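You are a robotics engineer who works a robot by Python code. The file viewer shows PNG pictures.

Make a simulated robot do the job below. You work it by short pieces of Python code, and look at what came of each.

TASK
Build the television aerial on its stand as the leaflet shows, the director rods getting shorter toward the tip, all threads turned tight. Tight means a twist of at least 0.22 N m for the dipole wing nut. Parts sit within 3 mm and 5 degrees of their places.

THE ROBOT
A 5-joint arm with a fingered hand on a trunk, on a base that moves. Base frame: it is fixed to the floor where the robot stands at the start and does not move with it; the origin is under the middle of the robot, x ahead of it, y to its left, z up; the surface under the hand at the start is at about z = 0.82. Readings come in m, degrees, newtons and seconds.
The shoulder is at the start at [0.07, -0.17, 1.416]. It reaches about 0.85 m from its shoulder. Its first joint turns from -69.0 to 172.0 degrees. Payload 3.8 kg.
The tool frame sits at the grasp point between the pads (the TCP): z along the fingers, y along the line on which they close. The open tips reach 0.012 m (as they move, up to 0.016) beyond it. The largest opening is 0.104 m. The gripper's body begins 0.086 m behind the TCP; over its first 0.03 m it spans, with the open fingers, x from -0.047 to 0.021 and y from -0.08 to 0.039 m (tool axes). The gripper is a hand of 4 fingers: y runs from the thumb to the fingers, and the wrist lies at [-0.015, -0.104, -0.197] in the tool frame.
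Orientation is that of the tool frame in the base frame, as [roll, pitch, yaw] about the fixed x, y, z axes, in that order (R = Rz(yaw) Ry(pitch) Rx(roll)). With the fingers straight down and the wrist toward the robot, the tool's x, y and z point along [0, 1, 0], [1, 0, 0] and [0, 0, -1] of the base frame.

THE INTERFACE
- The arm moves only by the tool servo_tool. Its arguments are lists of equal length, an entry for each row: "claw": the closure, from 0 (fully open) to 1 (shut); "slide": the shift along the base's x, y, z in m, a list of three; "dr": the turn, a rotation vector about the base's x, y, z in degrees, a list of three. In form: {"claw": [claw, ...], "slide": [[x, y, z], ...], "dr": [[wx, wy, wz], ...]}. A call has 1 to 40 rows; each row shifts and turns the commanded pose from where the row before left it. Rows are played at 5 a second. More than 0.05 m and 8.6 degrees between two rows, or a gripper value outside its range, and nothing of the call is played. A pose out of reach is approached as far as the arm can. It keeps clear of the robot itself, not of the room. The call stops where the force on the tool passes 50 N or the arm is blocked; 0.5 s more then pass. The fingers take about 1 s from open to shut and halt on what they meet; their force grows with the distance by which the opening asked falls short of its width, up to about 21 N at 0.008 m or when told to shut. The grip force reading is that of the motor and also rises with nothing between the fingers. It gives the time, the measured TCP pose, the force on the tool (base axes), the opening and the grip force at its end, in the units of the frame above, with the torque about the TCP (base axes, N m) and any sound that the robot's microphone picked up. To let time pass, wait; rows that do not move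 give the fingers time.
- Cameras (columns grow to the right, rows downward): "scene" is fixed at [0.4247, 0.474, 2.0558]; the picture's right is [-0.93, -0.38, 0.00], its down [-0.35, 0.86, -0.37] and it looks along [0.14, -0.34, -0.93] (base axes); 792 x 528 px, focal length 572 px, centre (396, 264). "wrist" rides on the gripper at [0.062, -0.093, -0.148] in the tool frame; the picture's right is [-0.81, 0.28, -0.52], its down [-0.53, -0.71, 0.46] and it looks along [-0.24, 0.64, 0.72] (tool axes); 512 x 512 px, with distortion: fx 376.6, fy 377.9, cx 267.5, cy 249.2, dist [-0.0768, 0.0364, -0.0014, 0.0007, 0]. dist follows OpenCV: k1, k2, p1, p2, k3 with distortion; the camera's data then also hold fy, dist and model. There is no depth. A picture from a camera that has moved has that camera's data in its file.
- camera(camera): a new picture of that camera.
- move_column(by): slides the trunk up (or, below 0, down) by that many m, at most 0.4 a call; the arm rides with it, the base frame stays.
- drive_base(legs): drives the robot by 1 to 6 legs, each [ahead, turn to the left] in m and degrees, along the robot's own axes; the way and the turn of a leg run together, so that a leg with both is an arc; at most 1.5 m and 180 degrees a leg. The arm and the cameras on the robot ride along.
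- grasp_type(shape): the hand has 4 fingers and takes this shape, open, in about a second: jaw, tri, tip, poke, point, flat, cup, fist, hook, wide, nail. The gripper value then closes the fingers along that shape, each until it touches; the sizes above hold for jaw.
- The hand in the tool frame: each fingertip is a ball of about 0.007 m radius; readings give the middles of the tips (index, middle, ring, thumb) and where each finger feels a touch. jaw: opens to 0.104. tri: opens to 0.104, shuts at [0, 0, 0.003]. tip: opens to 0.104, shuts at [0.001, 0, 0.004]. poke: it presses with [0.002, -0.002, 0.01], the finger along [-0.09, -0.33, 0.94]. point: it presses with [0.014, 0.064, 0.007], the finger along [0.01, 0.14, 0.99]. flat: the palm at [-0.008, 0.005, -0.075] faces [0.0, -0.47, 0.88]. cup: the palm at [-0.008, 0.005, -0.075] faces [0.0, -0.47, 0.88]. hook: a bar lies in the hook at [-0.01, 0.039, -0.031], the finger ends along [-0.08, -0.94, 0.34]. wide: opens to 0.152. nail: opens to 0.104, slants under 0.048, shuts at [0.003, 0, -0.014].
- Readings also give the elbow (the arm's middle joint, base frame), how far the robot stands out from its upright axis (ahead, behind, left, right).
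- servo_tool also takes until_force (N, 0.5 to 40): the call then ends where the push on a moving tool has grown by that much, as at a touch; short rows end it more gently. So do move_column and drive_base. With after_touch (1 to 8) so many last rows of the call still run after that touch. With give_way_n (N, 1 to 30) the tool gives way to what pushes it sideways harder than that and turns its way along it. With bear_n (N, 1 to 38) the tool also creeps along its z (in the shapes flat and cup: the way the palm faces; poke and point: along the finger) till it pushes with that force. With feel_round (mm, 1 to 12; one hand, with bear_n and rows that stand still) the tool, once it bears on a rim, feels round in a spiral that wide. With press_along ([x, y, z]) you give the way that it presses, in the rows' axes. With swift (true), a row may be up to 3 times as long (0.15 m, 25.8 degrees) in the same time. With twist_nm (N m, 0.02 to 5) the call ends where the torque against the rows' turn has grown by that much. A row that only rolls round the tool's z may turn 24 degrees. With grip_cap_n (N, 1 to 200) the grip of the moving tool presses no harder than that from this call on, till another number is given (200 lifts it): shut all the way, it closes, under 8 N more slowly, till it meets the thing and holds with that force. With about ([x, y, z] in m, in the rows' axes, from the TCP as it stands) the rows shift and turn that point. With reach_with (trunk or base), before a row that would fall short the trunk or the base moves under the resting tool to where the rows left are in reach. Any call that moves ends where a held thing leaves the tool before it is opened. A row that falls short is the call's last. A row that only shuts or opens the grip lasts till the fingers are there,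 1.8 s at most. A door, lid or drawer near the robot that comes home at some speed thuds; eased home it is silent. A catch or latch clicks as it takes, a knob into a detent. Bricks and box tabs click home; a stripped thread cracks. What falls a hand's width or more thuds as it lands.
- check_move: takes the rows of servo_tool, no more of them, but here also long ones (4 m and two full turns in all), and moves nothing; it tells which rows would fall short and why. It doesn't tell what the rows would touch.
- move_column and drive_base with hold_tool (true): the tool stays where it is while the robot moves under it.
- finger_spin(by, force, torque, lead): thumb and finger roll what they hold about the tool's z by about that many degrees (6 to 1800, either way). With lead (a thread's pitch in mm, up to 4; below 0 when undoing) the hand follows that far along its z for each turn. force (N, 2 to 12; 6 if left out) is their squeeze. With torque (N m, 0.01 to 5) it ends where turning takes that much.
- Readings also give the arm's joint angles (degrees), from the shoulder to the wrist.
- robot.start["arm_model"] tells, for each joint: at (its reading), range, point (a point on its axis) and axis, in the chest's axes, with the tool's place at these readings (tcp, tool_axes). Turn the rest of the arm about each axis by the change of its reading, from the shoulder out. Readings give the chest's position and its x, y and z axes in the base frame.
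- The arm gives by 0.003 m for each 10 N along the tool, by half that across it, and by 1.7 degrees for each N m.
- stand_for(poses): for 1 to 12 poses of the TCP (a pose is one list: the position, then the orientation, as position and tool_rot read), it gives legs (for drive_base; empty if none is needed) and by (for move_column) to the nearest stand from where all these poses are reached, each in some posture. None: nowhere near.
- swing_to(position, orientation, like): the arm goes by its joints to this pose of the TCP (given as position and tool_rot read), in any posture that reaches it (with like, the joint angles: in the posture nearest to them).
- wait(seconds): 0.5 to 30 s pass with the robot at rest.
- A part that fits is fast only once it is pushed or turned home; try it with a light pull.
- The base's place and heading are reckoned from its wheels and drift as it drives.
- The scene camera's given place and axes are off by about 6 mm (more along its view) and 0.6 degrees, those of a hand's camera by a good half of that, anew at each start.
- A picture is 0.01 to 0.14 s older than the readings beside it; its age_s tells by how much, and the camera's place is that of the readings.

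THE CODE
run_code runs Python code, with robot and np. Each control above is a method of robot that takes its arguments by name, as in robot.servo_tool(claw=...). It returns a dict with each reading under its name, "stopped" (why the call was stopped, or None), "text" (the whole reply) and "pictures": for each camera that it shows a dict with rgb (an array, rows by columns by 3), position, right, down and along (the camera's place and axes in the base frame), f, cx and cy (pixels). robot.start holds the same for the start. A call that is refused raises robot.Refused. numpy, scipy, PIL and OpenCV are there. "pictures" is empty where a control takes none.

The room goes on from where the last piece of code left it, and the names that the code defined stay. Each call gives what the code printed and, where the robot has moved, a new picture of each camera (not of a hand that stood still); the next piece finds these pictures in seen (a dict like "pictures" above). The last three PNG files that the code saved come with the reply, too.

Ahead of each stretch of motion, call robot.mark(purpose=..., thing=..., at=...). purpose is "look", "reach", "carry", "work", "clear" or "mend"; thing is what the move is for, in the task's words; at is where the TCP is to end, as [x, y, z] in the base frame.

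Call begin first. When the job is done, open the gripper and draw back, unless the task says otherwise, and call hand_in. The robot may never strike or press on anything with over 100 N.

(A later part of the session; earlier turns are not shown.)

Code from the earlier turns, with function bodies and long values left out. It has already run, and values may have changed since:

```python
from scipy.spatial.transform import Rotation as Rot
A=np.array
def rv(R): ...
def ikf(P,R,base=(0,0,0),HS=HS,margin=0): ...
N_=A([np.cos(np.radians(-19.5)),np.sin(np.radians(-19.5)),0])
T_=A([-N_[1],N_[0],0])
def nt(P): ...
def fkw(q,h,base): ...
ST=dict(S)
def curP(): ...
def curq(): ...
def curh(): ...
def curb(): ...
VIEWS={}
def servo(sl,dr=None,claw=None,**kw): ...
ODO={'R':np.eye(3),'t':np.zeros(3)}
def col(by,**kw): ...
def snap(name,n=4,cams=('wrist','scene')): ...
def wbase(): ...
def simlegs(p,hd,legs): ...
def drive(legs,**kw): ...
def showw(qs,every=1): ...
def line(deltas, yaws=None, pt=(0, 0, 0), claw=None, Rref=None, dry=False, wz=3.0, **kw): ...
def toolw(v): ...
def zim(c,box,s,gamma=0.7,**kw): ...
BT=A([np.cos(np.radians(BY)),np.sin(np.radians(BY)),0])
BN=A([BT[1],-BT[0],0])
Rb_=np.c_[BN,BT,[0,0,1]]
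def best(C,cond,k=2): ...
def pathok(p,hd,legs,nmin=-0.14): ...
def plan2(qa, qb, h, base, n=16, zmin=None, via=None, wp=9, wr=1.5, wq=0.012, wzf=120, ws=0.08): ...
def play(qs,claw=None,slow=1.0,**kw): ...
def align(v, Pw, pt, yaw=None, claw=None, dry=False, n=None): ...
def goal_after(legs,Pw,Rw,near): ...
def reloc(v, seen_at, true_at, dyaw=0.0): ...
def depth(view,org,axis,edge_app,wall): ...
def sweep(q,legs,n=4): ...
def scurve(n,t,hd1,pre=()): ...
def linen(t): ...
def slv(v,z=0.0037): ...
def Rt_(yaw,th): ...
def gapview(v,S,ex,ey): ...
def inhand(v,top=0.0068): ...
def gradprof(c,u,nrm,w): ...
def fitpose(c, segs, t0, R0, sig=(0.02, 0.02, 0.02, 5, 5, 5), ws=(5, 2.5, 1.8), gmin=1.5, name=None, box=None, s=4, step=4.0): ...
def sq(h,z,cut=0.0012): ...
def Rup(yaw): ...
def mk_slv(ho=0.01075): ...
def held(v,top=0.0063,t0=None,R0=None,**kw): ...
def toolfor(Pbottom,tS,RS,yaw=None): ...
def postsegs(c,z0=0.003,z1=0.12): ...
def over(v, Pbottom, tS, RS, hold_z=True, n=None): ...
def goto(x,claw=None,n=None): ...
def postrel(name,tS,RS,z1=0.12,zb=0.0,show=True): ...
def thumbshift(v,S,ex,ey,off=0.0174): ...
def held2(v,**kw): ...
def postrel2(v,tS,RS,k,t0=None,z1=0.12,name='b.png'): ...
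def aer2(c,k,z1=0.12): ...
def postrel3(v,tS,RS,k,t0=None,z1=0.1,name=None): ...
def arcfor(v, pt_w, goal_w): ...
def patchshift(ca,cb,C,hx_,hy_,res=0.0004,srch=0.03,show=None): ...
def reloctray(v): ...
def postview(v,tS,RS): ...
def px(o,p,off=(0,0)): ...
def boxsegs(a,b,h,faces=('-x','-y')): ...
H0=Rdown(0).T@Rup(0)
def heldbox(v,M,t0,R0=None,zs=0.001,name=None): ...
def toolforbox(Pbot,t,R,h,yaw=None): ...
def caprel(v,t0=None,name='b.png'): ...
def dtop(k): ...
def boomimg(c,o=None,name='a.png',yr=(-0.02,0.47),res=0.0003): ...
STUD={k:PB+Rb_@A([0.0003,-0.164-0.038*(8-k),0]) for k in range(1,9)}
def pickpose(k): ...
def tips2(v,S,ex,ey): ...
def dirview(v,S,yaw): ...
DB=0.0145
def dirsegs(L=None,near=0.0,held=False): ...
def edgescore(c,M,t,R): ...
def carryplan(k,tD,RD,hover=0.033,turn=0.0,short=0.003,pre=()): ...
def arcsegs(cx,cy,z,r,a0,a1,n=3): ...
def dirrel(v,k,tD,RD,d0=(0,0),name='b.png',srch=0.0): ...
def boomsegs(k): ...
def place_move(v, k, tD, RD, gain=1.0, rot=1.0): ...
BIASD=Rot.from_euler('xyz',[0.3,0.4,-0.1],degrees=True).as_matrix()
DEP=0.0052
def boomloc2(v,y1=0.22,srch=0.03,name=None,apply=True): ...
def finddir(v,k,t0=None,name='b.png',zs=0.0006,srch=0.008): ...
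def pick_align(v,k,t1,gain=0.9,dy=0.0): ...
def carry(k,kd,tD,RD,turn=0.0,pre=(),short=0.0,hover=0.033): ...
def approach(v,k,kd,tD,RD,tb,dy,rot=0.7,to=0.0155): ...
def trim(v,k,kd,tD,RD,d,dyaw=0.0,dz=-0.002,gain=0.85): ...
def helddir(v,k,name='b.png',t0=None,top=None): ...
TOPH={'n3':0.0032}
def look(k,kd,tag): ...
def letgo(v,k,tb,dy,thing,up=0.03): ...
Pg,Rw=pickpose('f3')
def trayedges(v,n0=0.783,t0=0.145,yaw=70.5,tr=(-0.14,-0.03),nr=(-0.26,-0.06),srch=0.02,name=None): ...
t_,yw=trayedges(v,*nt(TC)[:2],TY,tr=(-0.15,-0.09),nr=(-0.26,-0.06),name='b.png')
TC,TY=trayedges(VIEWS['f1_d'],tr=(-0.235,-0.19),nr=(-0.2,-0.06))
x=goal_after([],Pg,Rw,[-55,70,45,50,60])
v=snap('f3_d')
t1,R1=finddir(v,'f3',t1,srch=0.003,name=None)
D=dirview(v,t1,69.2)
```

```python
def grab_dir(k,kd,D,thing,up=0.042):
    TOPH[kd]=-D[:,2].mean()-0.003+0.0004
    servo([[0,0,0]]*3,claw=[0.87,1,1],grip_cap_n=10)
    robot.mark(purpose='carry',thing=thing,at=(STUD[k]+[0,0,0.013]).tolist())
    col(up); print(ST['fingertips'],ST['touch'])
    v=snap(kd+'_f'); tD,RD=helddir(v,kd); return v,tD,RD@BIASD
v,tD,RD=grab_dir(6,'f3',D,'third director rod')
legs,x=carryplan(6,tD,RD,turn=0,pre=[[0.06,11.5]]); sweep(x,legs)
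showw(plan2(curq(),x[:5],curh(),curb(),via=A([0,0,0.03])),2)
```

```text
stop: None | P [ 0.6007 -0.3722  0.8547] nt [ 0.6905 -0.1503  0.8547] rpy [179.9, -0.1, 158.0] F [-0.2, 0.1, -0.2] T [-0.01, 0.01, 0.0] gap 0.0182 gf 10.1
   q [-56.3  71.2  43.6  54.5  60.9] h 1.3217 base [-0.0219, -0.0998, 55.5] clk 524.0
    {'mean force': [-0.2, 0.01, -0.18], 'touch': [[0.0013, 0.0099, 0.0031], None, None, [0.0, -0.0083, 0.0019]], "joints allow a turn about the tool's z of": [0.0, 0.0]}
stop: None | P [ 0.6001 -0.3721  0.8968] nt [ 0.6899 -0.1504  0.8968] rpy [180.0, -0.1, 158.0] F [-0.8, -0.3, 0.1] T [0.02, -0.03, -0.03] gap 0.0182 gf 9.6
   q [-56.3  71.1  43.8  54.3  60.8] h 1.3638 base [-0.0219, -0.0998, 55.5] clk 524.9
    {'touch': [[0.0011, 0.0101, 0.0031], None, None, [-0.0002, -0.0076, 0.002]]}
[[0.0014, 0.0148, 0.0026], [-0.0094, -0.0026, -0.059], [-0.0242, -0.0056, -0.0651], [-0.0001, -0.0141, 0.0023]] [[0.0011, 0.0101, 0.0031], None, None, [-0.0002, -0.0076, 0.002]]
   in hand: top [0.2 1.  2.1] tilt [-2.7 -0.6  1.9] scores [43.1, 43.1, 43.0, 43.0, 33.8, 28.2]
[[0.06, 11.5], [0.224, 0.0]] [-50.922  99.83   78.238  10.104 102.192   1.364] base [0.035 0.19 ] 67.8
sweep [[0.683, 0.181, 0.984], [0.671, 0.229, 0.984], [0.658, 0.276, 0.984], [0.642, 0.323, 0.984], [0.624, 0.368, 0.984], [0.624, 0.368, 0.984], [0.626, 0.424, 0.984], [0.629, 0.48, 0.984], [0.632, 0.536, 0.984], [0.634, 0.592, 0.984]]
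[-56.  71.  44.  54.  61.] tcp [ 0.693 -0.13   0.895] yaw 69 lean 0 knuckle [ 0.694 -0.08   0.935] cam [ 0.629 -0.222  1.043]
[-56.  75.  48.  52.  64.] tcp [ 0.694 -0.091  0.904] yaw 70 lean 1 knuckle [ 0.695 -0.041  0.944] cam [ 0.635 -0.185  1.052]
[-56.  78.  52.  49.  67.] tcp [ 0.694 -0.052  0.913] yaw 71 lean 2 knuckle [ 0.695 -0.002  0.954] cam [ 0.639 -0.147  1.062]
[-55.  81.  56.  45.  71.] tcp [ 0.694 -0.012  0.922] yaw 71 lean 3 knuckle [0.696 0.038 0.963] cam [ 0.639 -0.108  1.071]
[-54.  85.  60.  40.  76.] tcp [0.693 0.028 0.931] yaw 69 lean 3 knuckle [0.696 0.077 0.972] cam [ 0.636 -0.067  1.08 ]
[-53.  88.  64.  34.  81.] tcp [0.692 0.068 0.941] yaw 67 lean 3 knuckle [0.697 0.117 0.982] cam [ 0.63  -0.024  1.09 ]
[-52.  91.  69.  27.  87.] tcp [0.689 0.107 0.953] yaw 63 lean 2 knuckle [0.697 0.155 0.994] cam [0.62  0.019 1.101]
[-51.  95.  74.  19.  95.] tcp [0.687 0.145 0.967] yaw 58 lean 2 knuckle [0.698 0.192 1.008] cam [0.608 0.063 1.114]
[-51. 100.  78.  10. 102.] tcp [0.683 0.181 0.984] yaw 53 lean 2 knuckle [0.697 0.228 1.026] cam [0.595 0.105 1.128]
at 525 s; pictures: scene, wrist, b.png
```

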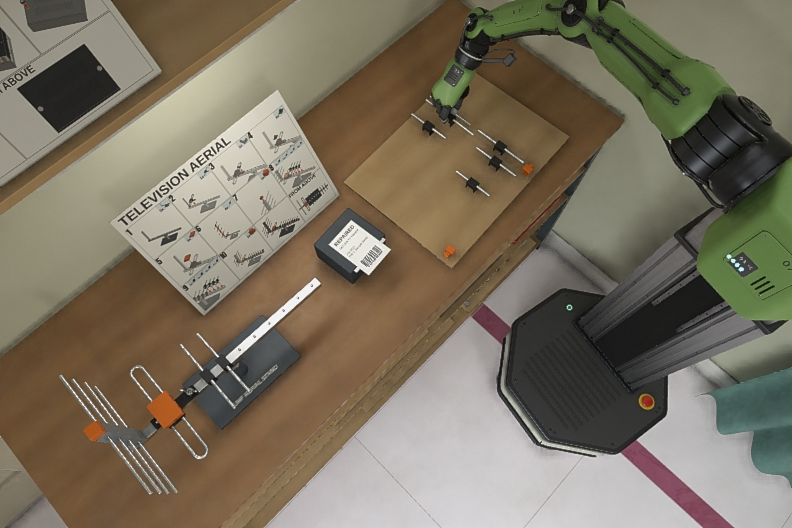

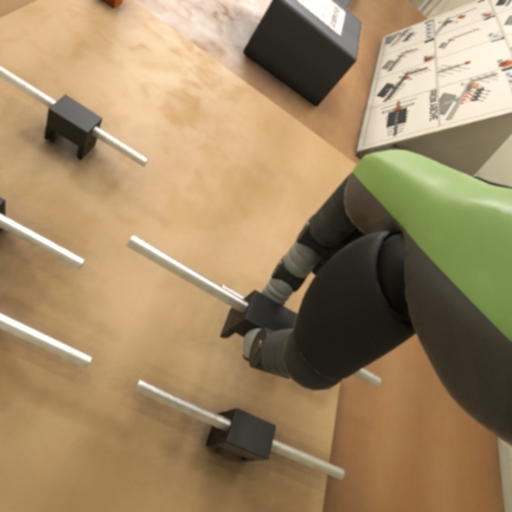

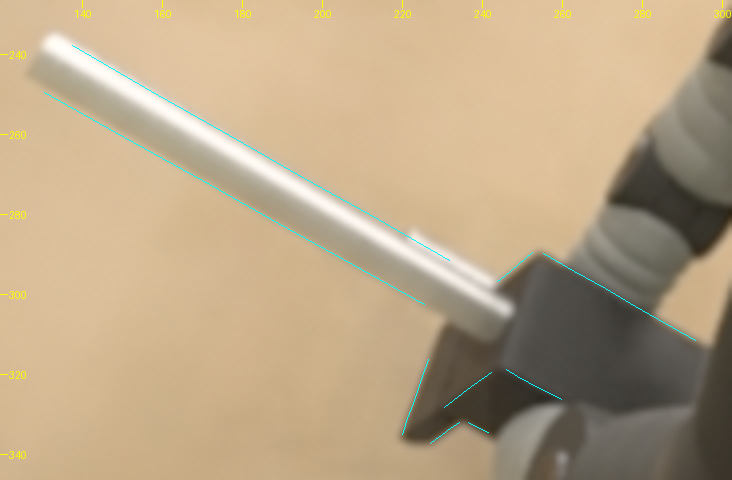

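```python
def soft(RD,g=(1,1,0.5)): return H0@Rot.from_rotvec(rv(H0.T@RD)*g).as_matrix()
v,tD,RD,tb,dy,d=carry(6,'f3',tD,soft(RD),turn=0,pre=[[0.06,11.5]])
```

```text
[[0.06, 11.5], [0.228, 0.0]] [-50.804  99.636  77.91   10.993 101.293   1.364] base [0.035 0.194] 67.8
stop: None | P [ 0.7014 -0.0782  0.9837] nt [0.6873 0.1604 0.9837] rpy [177.3, -0.2, 143.1] F [0.3, -0.5, -0.3] T [0.01, -0.01, 0.03] gap 0.0182 gf 10.1
   q [-50.6  99.5  77.8  11.  101.3] h 1.3636 base [-0.0219, -0.0998, 55.5] clk 527.8
    {'touch': [[0.001, 0.0098, 0.0025], None, None, [-0.0004, -0.0087, 0.0018]], "joints allow a turn about the tool's z of": [0.0, 0.0]}
stop: None | P [0.8034 0.3441 0.9832] nt [0.6425 0.5925 0.9832] rpy [177.7, -0.1, 155.3] F [-0.3, 0.4, -1.2] T [0.0, 0.0, 0.0] gap 0.019 gf 10.1
   q [-50.8  99.8  77.6  11.3 101.5] h 1.3635 base [0.1049, 0.1749, 67.3] clk 530.7
    {'touch': [[0.0005, 0.0105, 0.0033], None, None, [0.0016, -0.0082, 0.0016]]}
   base by wheels [0.037  0.2056] hd 68.3 | by command [0.0364 0.1952] hd 67.8
   in hand: top [0.3 1.2 2.1] tilt [-0.6  0.1 -0.2] scores [35.8, 35.6, 33.6, 32.9, 31.6, 30.2]
fit mm [ 0.13  0.41 -0.89] deg [ 0.    0.   -0.09] | sd [0.31 0.23 0.78 0.05 0.05 0.19] n 35 inl 1.00
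stud seen [ 4.5 -9.2 -0.9] | clip seat rel stud [-0.6 11.7 34.3] tilt [ 2.1  0.7 -1.2]
at 531 s; pictures: scene, wrist, c.png, b.png
```

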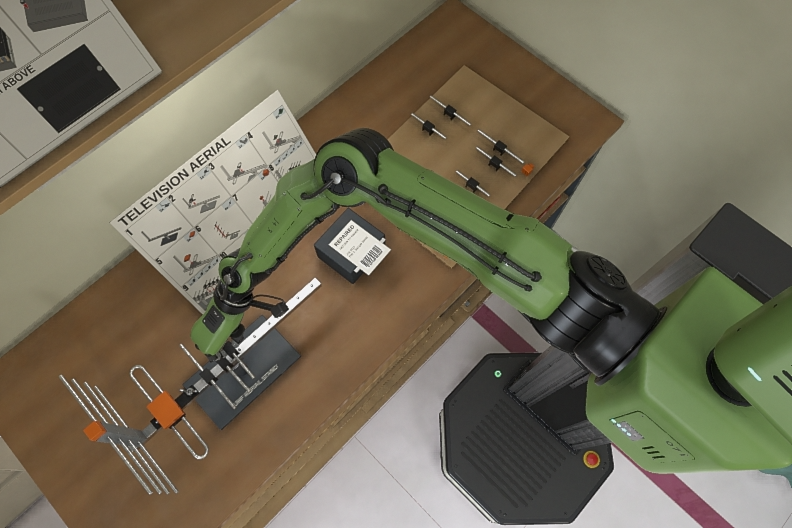

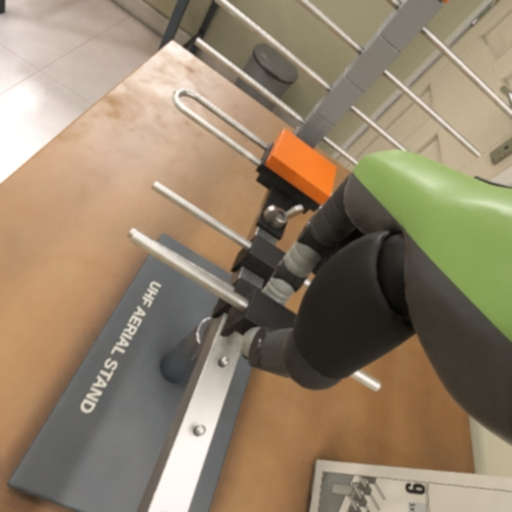

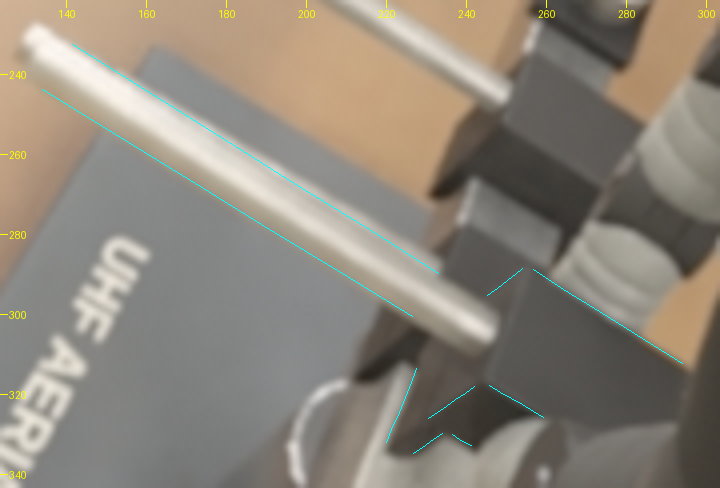

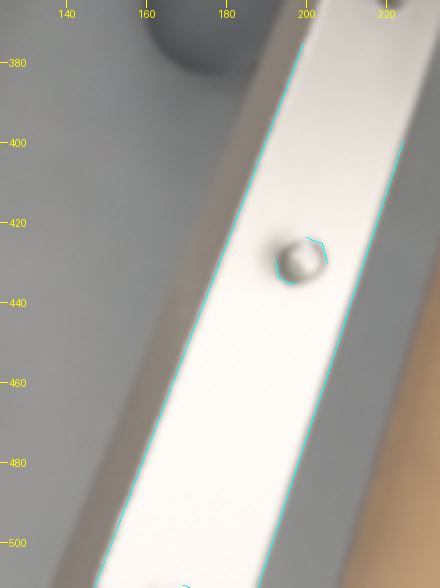

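```python
v,tD,RD,tb,dy,d=approach(v,6,'f3',tD,RD,tb,dy,rot=0.6)
```

```text
base now [0.0331 0.2038] 67.86
shift [  0.6 -11.4 -33.4] turn [-1.2 -0.5  0.7] q [-51.99  99.25  77.68  11.35 100.1    1.34] rise of the hand -0.0103
stop: None | P [0.8003 0.3314 0.9732] nt [0.6438 0.5795 0.9732] rpy [178.6, 0.2, 155.8] F [0.2, -0.5, -0.3] T [-0.01, 0.04, 0.02] gap 0.019 gf 9.5
   q [-51.8  98.9  77.8  11.2 100. ] h 1.364 base [0.1049, 0.1749, 67.2] clk 531.5
    {'touch': [[0.001, 0.0105, 0.0022], None, None, [0.001, -0.0083, 0.0027]], "joints allow a turn about the tool's z of": [0.0, 0.0]}
stop: None | P [0.801  0.3316 0.9659] nt [0.6444 0.58   0.9659] rpy [178.7, 0.3, 155.7] F [-1.0, -0.5, 0.0] T [0.03, 0.03, -0.02] gap 0.019 gf 10.1
   q [-51.9  99.   77.9  11.  100.1] h 1.357 base [0.1049, 0.1749, 67.2] clk 532.2
    {'touch': [[0.001, 0.0108, 0.0037], None, None, [0.001, -0.008, 0.0014]]}
   in hand: top [0.2 1.1 2.2] tilt [-1.2 -0.5 -0.4] scores [37.0, 37.0, 37.0, 30.2, 29.2, 28.6]
fit mm [ 0.16  0.36 -0.55] deg [-0.    0.01  0.06] | sd [0.21 0.1  0.41 0.05 0.05 0.12] n 57 inl 1.00
stud seen [-1.3 -0.4 -0.6] | clip seat rel stud [ 0.8 -1.  16. ] tilt [ 0.4 -0.4 -1. ]
at 532 s; pictures: scene, wrist, c.png, b.png
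```

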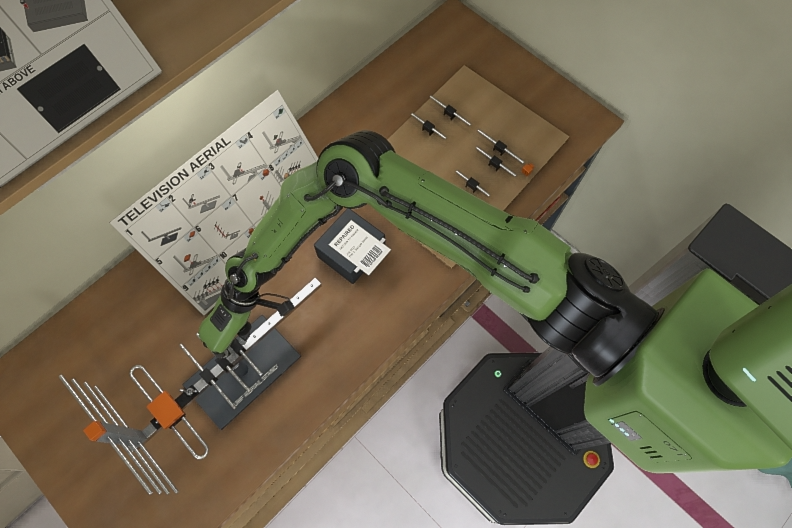

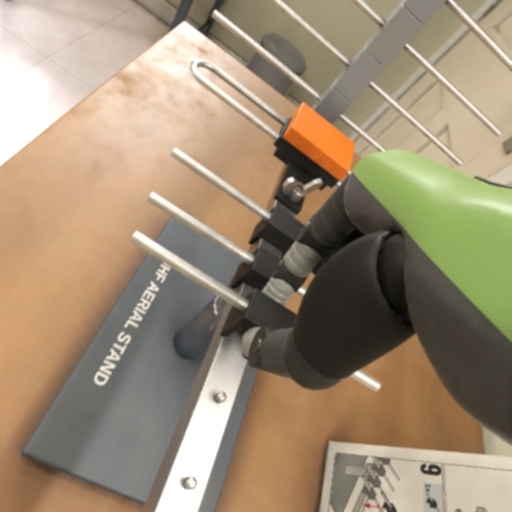

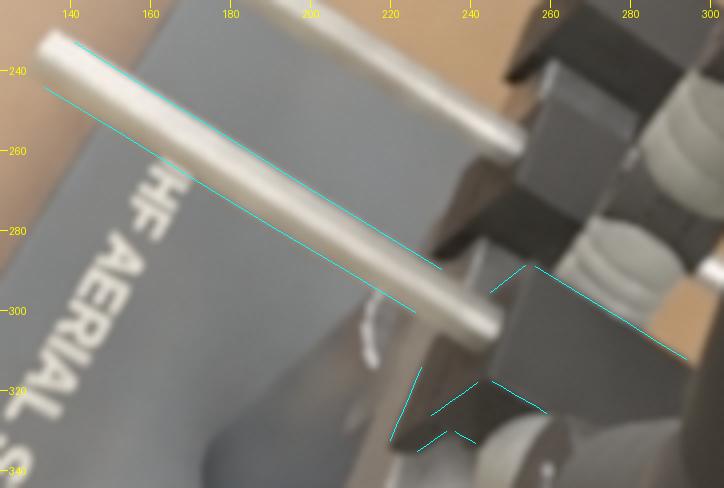

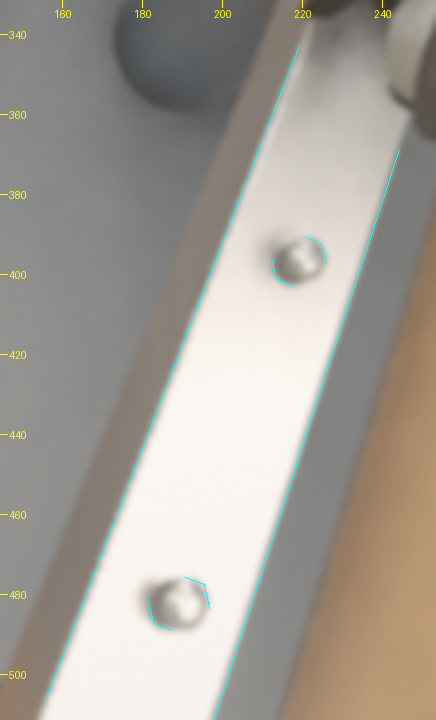

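```python
r=col(-0.019,until_force=4.5); print(r.get('heard'))
v,tD,RD,tb,dy,d=look(6,'f3','j')
```

```text
stop: the force on the tool changed by as much as was asked; the commanded pose is now the measured one | P [0.7982 0.3328 0.951 ] nt [0.6413 0.5802 0.951 ] rpy [178.7, 0.2, 155.8] F [0.5, 1.0, 1.6] T [0.0, 0.03, -0.02] gap 0.0189 gf 10.3
   q [-51.8  99.2  77.8  11.2 100.2] h 1.3409 base [0.1049, 0.1749, 67.2] clk 534.0
    {'touch': [[0.0002, 0.0096, 0.0024], None, None, [-0.0003, -0.0076, 0.0024]], 'heard': 'snap'}
snap
   in hand: top [0.9 1.6 2.2] tilt [-0.8 -0.2  1.6] scores [37.5, 37.4, 30.7, 30.5, 29.8, 27.2]
fit mm [ 0.02 -0.04 -0.06] deg [-0.    0.01  0.16] | sd [0.21 0.1  0.37 0.05 0.05 0.12] n 59 inl 1.00
stud seen [-2.2 -0.8 -0.1] | clip seat rel stud [0.2 0.6 0.8] tilt [0.8 0.1 1.1]
at 534 s; pictures: scene, wrist, c.png
```

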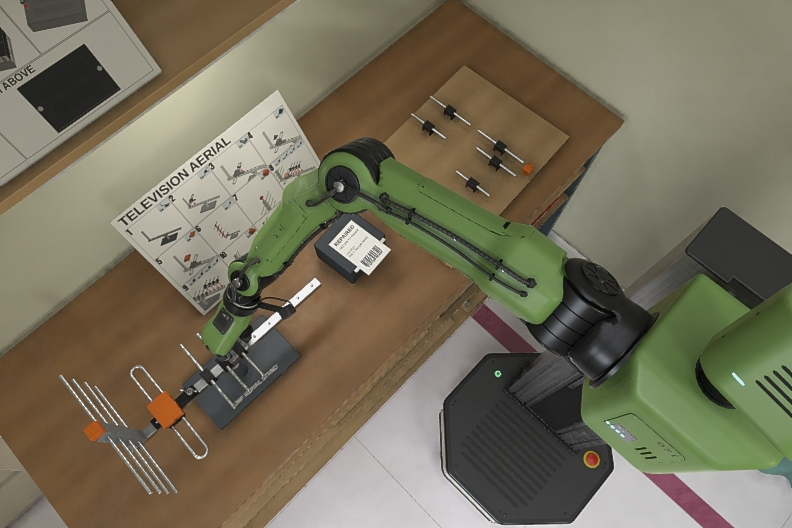

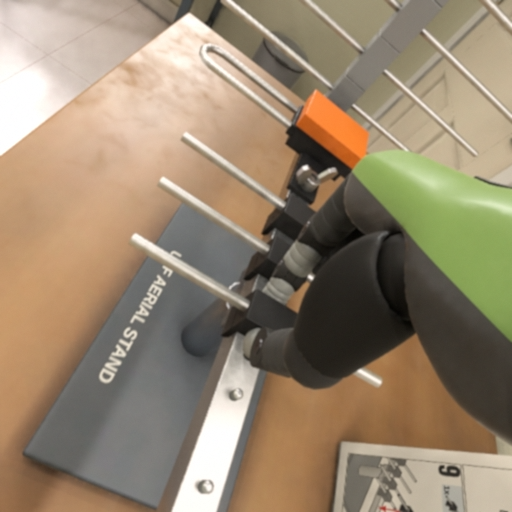

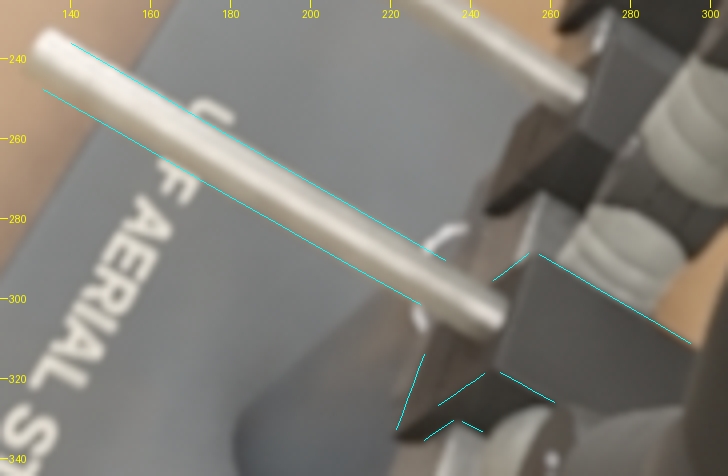

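```python
reloc(v,tb,STUD[6],dy)
Pg,Rw=pickpose('n1'); legs=[[-0.285,-6]]; x=goal_after(legs,Pg,Rw,[-57,52,50,45,45]); print(x,nt(simlegs(*wbase(),legs)[0]))
letgo(v,6,STUD[6],0,'third director rod',up=x[5]+0.024-curh())
robot.mark(purpose='reach',thing='fourth director rod',at=Pg.tolist())
r=drive(legs)
v=snap('n1_a'); t_,dy=boomloc2(v,y1=0.16,name='b.png')
```

```text
base now [0.0351 0.2053] 67.68
[-57.7571  50.5864  47.7097  49.2416  43.2452   1.4237] [ 0.0062 -0.0781  0.    ]
base now [0.0351 0.2053] 67.68
stop: None | P [0.7985 0.3324 0.9505] nt [0.6417 0.5799 0.9505] rpy [178.7, 0.2, 155.8] F [-0.7, -0.9, 0.6] T [0.01, 0.02, -0.01] gap 0.0209 gf 0.0
   q [-51.8  99.1  77.8  11.2 100.2] h 1.3408 base [0.1049, 0.1749, 67.2] clk 534.9
    {'mean force': [-0.11, 0.71, 1.28], 'touch': [[0.0004, 0.0098, 0.0028], None, None, [0.0002, -0.0077, 0.0027]], "joints allow a turn about the tool's z of": [0.0, 0.0]}
[[-0.0002, 0.0158, 0.0031], [-0.0094, -0.0026, -0.059], [-0.0248, -0.004, -0.0663], [0.0006, -0.0153, 0.0014]] [[0.0004, 0.0098, 0.0028], None, None, [0.0002, -0.0077, 0.0027]]
stop: None | P [0.7994 0.3327 1.0562] nt [0.6425 0.5805 1.0562] rpy [178.6, 0.2, 155.7] F [-0.2, -0.6, 1.1] T [0.03, 0.0, 0.04] gap 0.0181 gf 0.0
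   q [-51.8  99.   78.   11.  100. ] h 1.4471 base [0.1049, 0.1749, 67.2] clk 536.6
stop: None | P [ 0.6865 -0.0092  1.0557] nt [0.6502 0.2205 1.0557] rpy [178.8, 0.1, 149.8] F [-0.4, 0.2, -0.3] T [-0.02, -0.01, -0.01] gap 0.0181 gf 0.0
   q [-51.8  99.1  77.8  11.1 100.1] h 1.4456 base [-0.0279, -0.0955, 60.9] clk 538.8
   base by wheels [ 0.0046 -0.0878] hd 61.6 | by command [ 0.0061 -0.0774] hd 61.7
fit mm [-0.37  0.23 -0.02] deg [-0.    0.   -0.17] | sd [0.21 0.41 0.3  0.02 0.02 0.13] n 32 inl 1.00
tip seen [ 1.6  3.8 -0. ] dyaw -0.17
base now [ 0.0057 -0.0829] 61.85
at 539 s; pictures: scene, wrist, b.png
```

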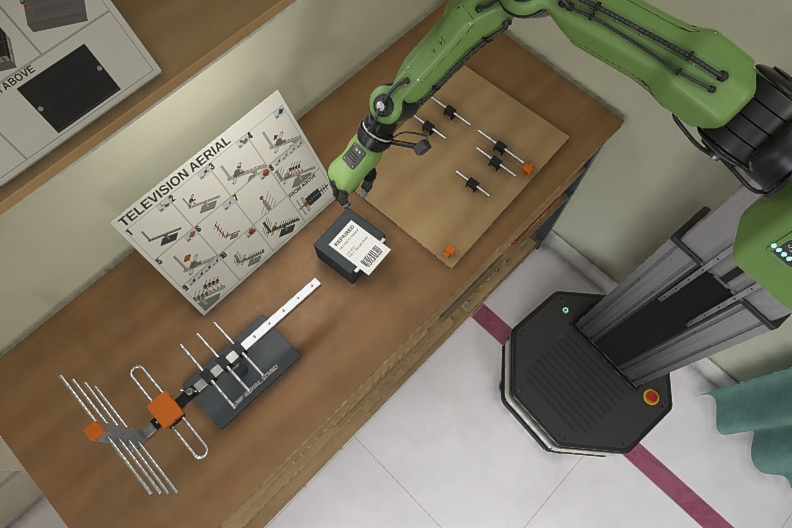

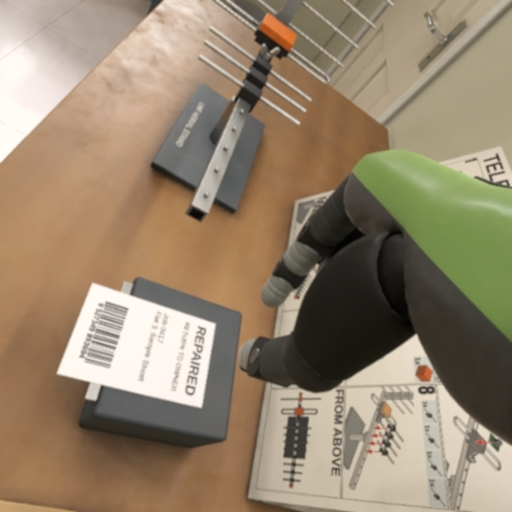

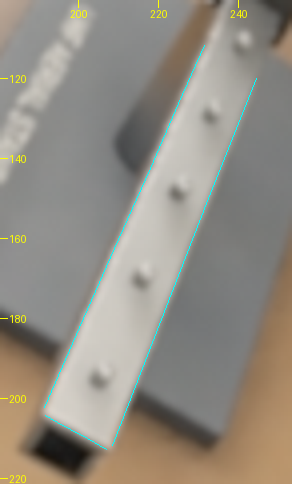

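```python
def reach_dir(kd,near,zmin=0.93,claw=0.765,bias=(0.0,0.0)):
    Pg,Rw=pickpose(kd); x=goal_after([],Pg+N_*bias[0]+T_*bias[1],Rw,near); print(x,curh()); assert curh()-x[5]>0.016 and x[2]>31
    r=play(plan2(curq(),x[:5],curh(),curb(),zmin=zmin),claw=claw)
    v=snap(kd+'_b'); t1,R1=finddir(v,kd,srch=0.009); d,D=pick_align(v,kd,t1); return v,t1,d,D
v,t1,d,D=reach_dir('n1',[-57,52,50,45,45],bias=(-0.005,0.001))
```

```text
[-57.712   50.2423  49.0809  47.7704  43.0457   1.4279] 1.4456
stop: None | P [ 0.4611 -0.371   0.8708] nt [ 0.5585 -0.1958  0.8708] rpy [-180.0, -0.1, 159.6] F [0.5, -0.4, -0.3] T [0.02, 0.0, 0.01] gap 0.0203 gf 0.1
   q [-57.6  50.1  49.1  47.6  43.1] h 1.4463 base [-0.028, -0.0956, 60.9] clk 543.0
    {"joints allow a turn about the tool's z of": [0.0, 0.0]}
fit mm [-0.52 -0.13  0.06] deg [-0.    0.   -0.28] | sd [0.2  0.34 0.53 0.05 0.05 0.5 ] n 25 inl 1.00
seen [-3.5  1.9  0.1] yaw 70.3
index, thumb rel top [[-0.9, 14.0, 9.7], [-1.0, -24.8, 12.3]] yaw/lean [70.3  0.1]
at 543 s; pictures: scene, wrist, b.png
```

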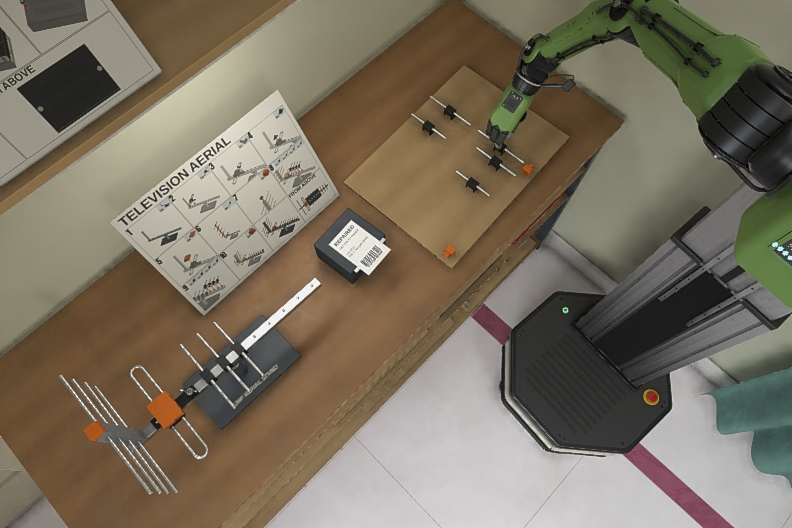

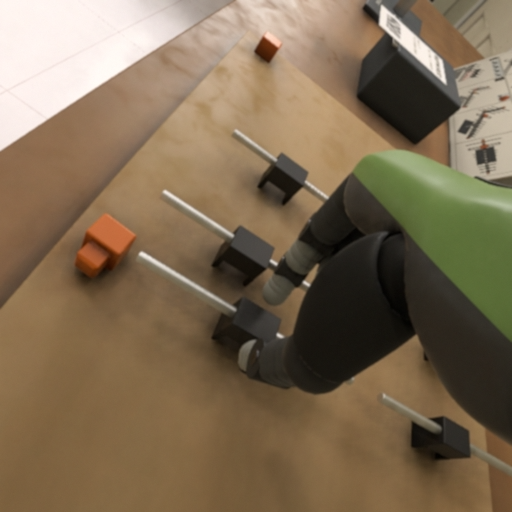

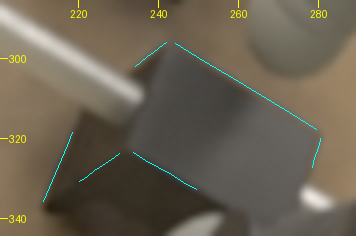

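```python
def centre_sink(v,kd,t1,d,D,tol=0.0018):
    reloc(v,t1,dtop(kd)); t1=dtop(kd)+[0,0,t1[2]-dtop(kd)[2]]
    if np.abs(nt(d)[:2]).max()>tol:
        dl=ODO['R'].T@(d*0.9); line([dl*s for s in (0.5,1)])
        v=snap(kd+'_c'); t1,R1=finddir(v,kd,t1,srch=0.004,name=None); d,D=pick_align(v,kd,t1)
    if np.abs(nt(d)[:2]).max()<0.0028:
        col(-D[:,2].mean()-DEP,until_force=3)
        v=snap(kd+'_d'); t1,R1=finddir(v,kd,t1,srch=0.003,name=None); D=tips2(v,t1,N_,T_)
    return v,t1,D
v,t1,D=centre_sink(v,'n1',t1,d,D)
```

```text
base now [ 0.0091 -0.0878] 61.83
yaw/lean [(np.float64(69.6), np.float64(0.0)), (np.float64(69.6), np.float64(0.0)), (np.float64(69.6), np.float64(0.0)), (np.float64(69.6), np.float64(0.0))] max dq 0.4
stop: None | P [ 0.4628 -0.367   0.8726] nt [ 0.5588 -0.1915  0.8726] rpy [180.0, -0.2, 159.7] F [0.0, -0.9, -0.7] T [0.02, 0.0, 0.0] gap 0.0203 gf 0.2
   q [-57.6  50.5  49.7  47.1  43.5] h 1.4463 base [-0.028, -0.0956, 60.9] clk 543.5
    {"joints allow a turn about the tool's z of": [0.0, 0.0]}
fit mm [ 0.17  0.01 -0.18] deg [-0.   0.  -0.3] | sd [0.2  0.33 0.52 0.05 0.05 0.52] n 24 inl 1.00
seen [-0.8 -1.  -0.1] yaw 70.3
index, thumb rel top [[0.5, 17.9, 9.6], [0.4, -20.9, 12.2]] yaw/lean [70.4  0.1]
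stop: None | P [ 0.463  -0.367   0.8565] nt [ 0.559  -0.1914  0.8565] rpy [179.9, -0.2, 159.7] F [-0.5, -1.0, 0.3] T [-0.03, 0.01, -0.01] gap 0.0203 gf 0.1
   q [-57.6  50.5  49.7  47.1  43.6] h 1.4296 base [-0.028, -0.0956, 60.9] clk 545.1
fit mm [0.39 0.28 0.13] deg [-0.    0.   -0.38] | sd [0.2  0.35 0.51 0.05 0.05 0.48] n 25 inl 1.00
seen [0.6 1.3 0. ] yaw 70.2
index, thumb rel top [[0.6, 17.6, -4.2], [0.5, -21.2, -1.6]] yaw/lean [70.4  0.1]
at 545 s; pictures: scene, wrist
```

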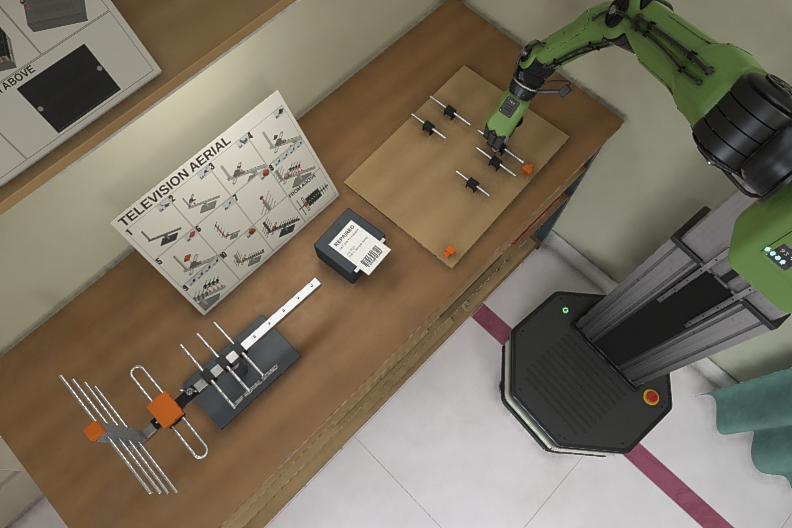

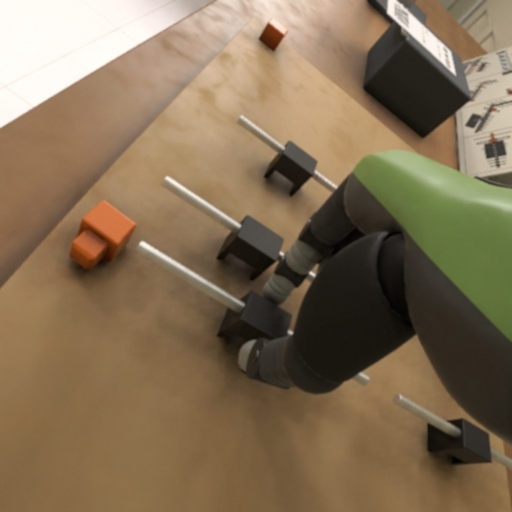

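```python
r=col(-0.0025)
v=snap('n1_d2'); t1,R1=finddir(v,'n1',t1,srch=0.003,name=None); D=tips2(v,t1,N_,T_)
print('by TCP',curP()[2]-0.003-0.8562)
D[:,2]=(D[:,2].mean()+curP()[2]-0.003-0.8562)/2
v,tD,RD=grab_dir(5,'n1',D,'fourth director rod',up=0.04)
legs,x=carryplan(5,tD,soft(RD),turn=6); sweep(x,legs)
```

```text
stop: None | P [ 0.4634 -0.3675  0.8549] nt [ 0.5595 -0.1917  0.8549] rpy [180.0, 0.1, 159.5] F [0.4, -0.6, 0.4] T [-0.02, -0.01, -0.02] gap 0.0203 gf 0.1
   q [-57.4  50.2  49.5  46.9  43.2] h 1.4298 base [-0.028, -0.0956, 60.9] clk 545.7
fit mm [ 0.03 -0.26  0.16] deg [-0.    0.   -0.37] | sd [0.21 0.35 0.5  0.05 0.05 0.47] n 25 inl 1.00
seen [0.6 0.  0.2] yaw 70.2
index, thumb rel top [[0.3, 17.0, -6.1], [0.1, -21.8, -3.5]] yaw/lean [70.3  0.2]
by TCP -0.0042999999999999705
stop: None | P [ 0.4635 -0.3674  0.8548] nt [ 0.5596 -0.1916  0.8548] rpy [180.0, 0.1, 159.5] F [-0.1, 0.2, 0.4] T [-0.01, 0.01, 0.02] gap 0.0145 gf 9.8
   q [-57.4  50.2  49.5  46.9  43.2] h 1.4298 base [-0.028, -0.0956, 60.9] clk 547.1
    {'mean force': [-0.06, 0.03, 0.02], 'touch': [[0.0, 0.0092, 0.0037], None, None, [-0.0012, -0.0096, 0.0033]], "joints allow a turn about the tool's z of": [0.0, 0.0]}
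stop: None | P [ 0.4635 -0.3669  0.8932] nt [ 0.5594 -0.1911  0.8932] rpy [-179.9, -0.3, 159.7] F [-0.4, 1.0, -0.7] T [0.02, 0.03, 0.0] gap 0.0145 gf 10.2
   q [-57.7  50.7  49.7  47.3  43.7] h 1.4673 base [-0.028, -0.0956, 60.9] clk 548.3
    {'touch': [[-0.0009, 0.0092, 0.0044], None, None, [-0.0003, -0.0083, 0.0033]]}
[[0.0008, 0.0128, 0.0041], [-0.0069, -0.0033, -0.0588], [-0.0253, -0.0046, -0.0658], [0.0003, -0.0151, 0.0026]] [[-0.0009, 0.0092, 0.0044], None, None, [-0.0003, -0.0083, 0.0033]]
   in hand: top [-0.7  0.1  2. ] tilt [-2.6 -1.   2.3] scores [40.2, 40.1, 40.1, 40.1, 26.4, 23.6]
[[0.368, 6.0]] [-50.465  77.567  78.297  10.77   79.687   1.467] base [0.047 0.278] 67.8
sweep [[0.622, 0.126, 0.984], [0.629, 0.233, 0.984], [0.633, 0.34, 0.984], [0.634, 0.448, 0.984], [0.633, 0.555, 0.984]]
at 548 s; pictures: scene, wrist, b.png
```

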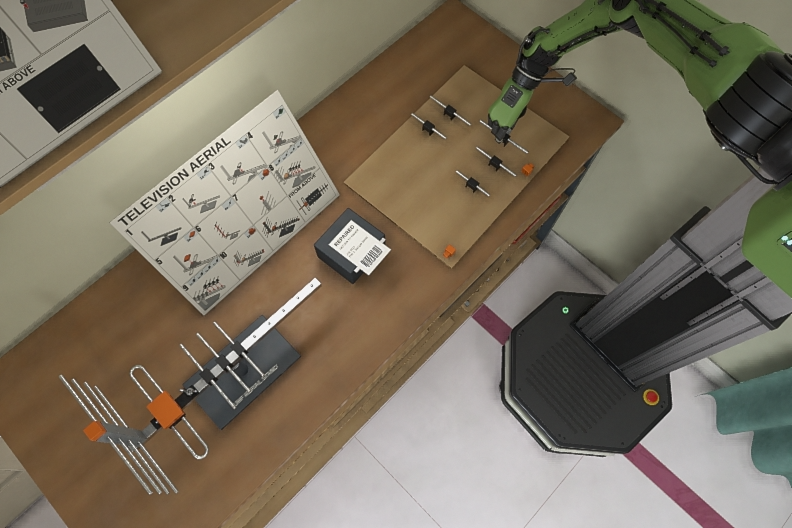

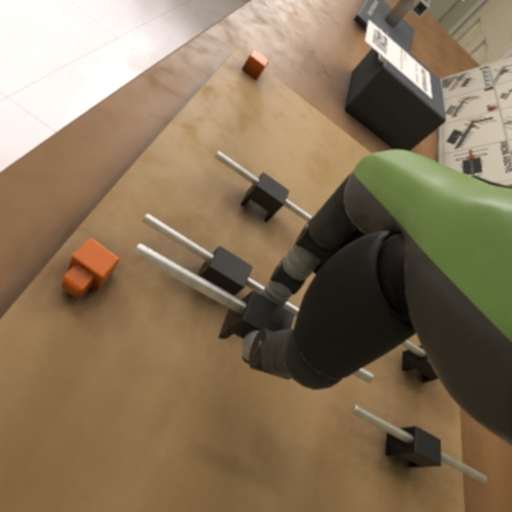

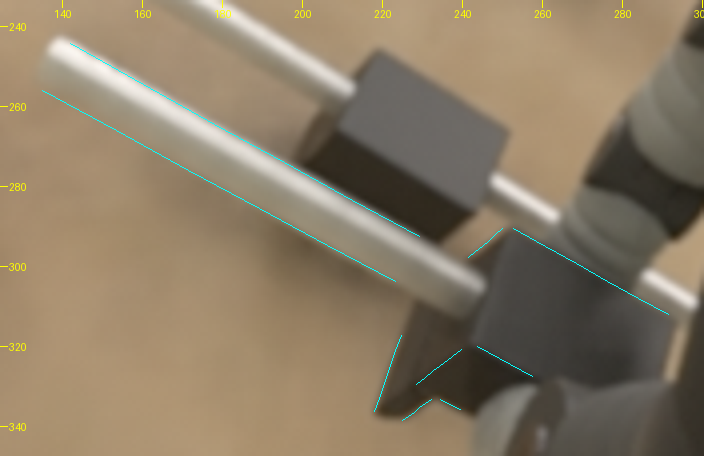

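```python
def carryplan(k,tD,RD,hover=0.033,turn=0.0,short=0.003,pre=(),side=0.004):
    Pw,Rw=toolforbox(STUD[k]+[0,0,hover]-BT*short+BN*side,tD,RD,DB); out=[]
    for a in np.arange(0.0,0.62,0.004):
        legs=list(pre)+[[a,turn]]
        try: x=goal_after(legs,Pw,Rw,[-53,100,78,12,100])
        except ValueError: continue
        if x[0]<0: out.append((abs(x[5]-curh()),legs,x))
    _,legs,x=min(out,key=lambda z:z[0]); p1,h1=simlegs(*wbase(),legs); print(np.round(legs,3).tolist(),x.round(3),'base',nt(p1)[:2].round(3),round(h1,1)); return legs,x
v,tD,RD,tb,dy,d=carry(5,'n1',tD,soft(RD),turn=6.5,short=0.005)
```

```text
[[0.364, 6.5]] [-50.4    77.448  76.644  12.097  79.954   1.467] base [0.045 0.274] 68.3
stop: None | P [ 0.628  -0.112   0.9854] nt [0.6294 0.1041 0.9854] rpy [177.9, -0.4, 148.4] F [-1.0, 0.0, -0.3] T [-0.04, -0.04, 0.0] gap 0.0144 gf 10.3
   q [-50.6  77.8  77.1  11.5  80.3] h 1.4668 base [-0.028, -0.0956, 60.9] clk 551.2
    {'touch': [[0.0001, 0.0089, 0.0039], None, None, [0.0, -0.0093, 0.0031]], "joints allow a turn about the tool's z of": [0.0, 0.0]}
stop: None | P [0.7852 0.2968 0.9858] nt [0.6411 0.5419 0.9858] rpy [177.7, -0.5, 154.9] F [-0.5, -0.7, 0.5] T [0.01, -0.05, 0.01] gap 0.0139 gf 10.3
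   q [-50.6  77.7  77.1  11.4  80.2] h 1.4671 base [0.137, 0.2374, 67.7] clk 553.7
    {'touch': [[0.0004, 0.0091, 0.0046], None, None, [0.0, -0.0087, 0.0028]]}
   base by wheels [0.045  0.2806] hd 68.4 | by command [0.0447 0.2747] hd 68.3
   in hand: top [-0.6  0.1  2. ] tilt [-0.7 -1.3  1.5] scores [43.3, 43.3, 43.2, 34.3, 33.5, 27.0]
fit mm [ 0.68  0.17 -0.67] deg [-0.    0.   -0.15] | sd [0.23 0.12 0.48 0.05 0.05 0.13] n 53 inl 1.00
stud seen [ 7.2 -1.7 -0.7] | clip seat rel stud [-2.  -1.8 35. ] tilt [ 1.8 -0.5  0.3]
at 554 s; pictures: scene, wrist, c.png, b.png
```

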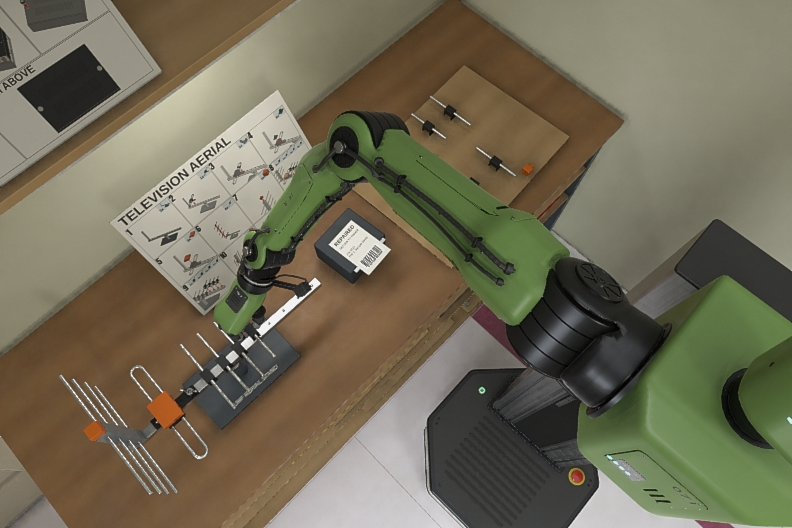

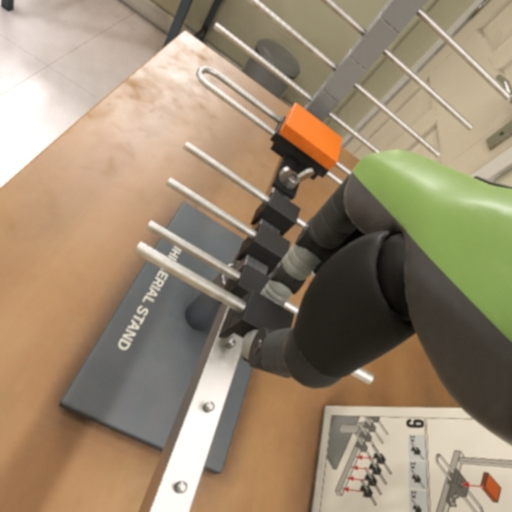

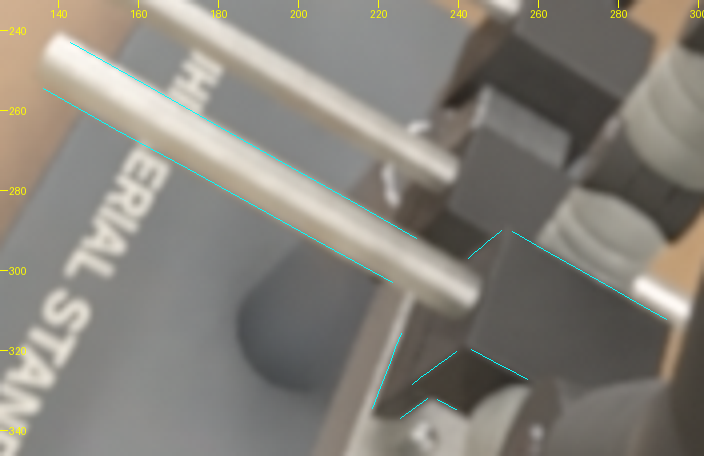

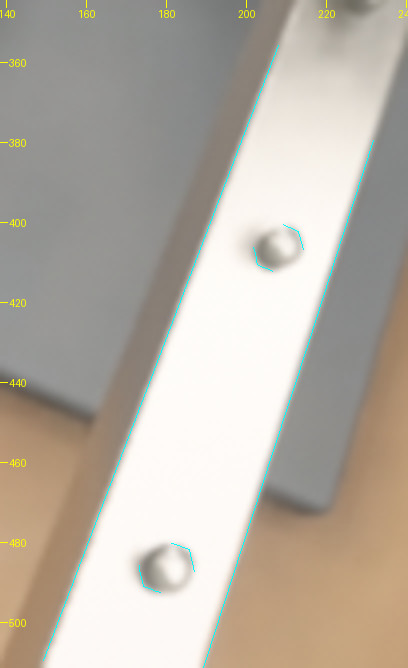

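```python
def place_move(v,k,tD,RD,gain=1.0,rot=1.0,off=(0,0)):
    o,Rt=toolw(v); G=STUD[k]+BN*off[0]+BT*off[1]; Pw,Rw=toolforbox(G,tD,RD,DB); w=rv(Rw@Rt.T)*rot; Rw=Rot.from_rotvec(w).as_matrix()@Rt; pt=tD+RD@A([0,0,-DB]); Pw=G-Rw@pt
    b=curb(); h=curh(); q=curq(); p,R,_=fkw(q,h,b); Rn=ODO['R'].T@Rw@Rt.T@ODO['R']@R; dd=(Pw-o)*[gain,gain,1]; P=p+ODO['R'].T@dd
    x=min(ikf(P,Rn,b,HS=np.arange(h-0.25,h+0.25,0.002)),key=lambda z:np.abs(z[:5]-q).max()); print('shift',(dd@Rb_*1000).round(1),'turn',(np.degrees(w)@Rb_).round(1),'q',x.round(2),'rise of the hand %.4f'%(P[2]+h-x[5]-p[2]))
    return x
def approach(v,k,kd,tD,RD,tb,dy,rot=0.6,to=0.0155,off=(0,-0.0006)):
    reloc(v,tb,STUD[k],dy); x=place_move(v,k,tD,RD,rot=rot,off=off); left=goto(x)
    if left+to<-0.002: r=col(left+to)
    v=snap(kd+'_h'); tD,RD=helddir(v,kd,name='c.png'); RD=RD@BIASD; tb,dy,d=dirrel(v,k,tD,RD,srch=0.005); return v,tD,RD,tb,dy,d
v,tD,RD,tb,dy,d=approach(v,5,'n1',tD,RD,tb,dy)
```

```text
base now [0.0384 0.2754] 68.48
shift [  2.    1.5 -34.3] turn [-1.1  0.3 -0.2] q [-51.76  79.58  77.12  11.51  82.42   1.43] rise of the hand 0.0041
stop: None | P [0.7893 0.2972 0.9889] nt [0.6448 0.5436 0.9889] rpy [178.6, -0.8, 154.7] F [-0.4, 0.5, -0.9] T [-0.02, 0.02, -0.04] gap 0.0139 gf 10.5
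   q [-51.4  79.2  76.8  11.9  81.9] h 1.4693 base [0.1369, 0.2374, 67.6] clk 554.4
    {'touch': [[-0.0006, 0.0083, 0.0038], None, None, [0.0001, -0.0095, 0.0034]], "joints allow a turn about the tool's z of": [0.0, 0.0]}
stop: None | P [0.7898 0.2976 0.965 ] nt [0.6452 0.5442 0.965 ] rpy [178.6, -0.9, 154.7] F [0.2, -0.6, -0.3] T [0.01, -0.02, 0.02] gap 0.0139 gf 9.8
   q [-51.4  79.2  76.7  12.1  82. ] h 1.4446 base [0.137, 0.2374, 67.6] clk 555.2
    {'touch': [[0.0004, 0.0087, 0.0035], None, None, [-0.0008, -0.0095, 0.0032]]}
   in hand: top [-0.7  0.1  2. ] tilt [-1.  -1.2  1.4] scores [38.4, 38.4, 38.4, 29.7, 29.6, 29.5]
fit mm [-0.02  0.26 -0.54] deg [-0.    0.01  0.1 ] | sd [0.2  0.1  0.41 0.05 0.05 0.12] n 58 inl 1.00
stud seen [-1.5  1.6 -0.5] | clip seat rel stud [ 1.2 -0.7 15.5] tilt [0.6 0.  0.1]
at 555 s; pictures: scene, wrist, c.png, b.png
```

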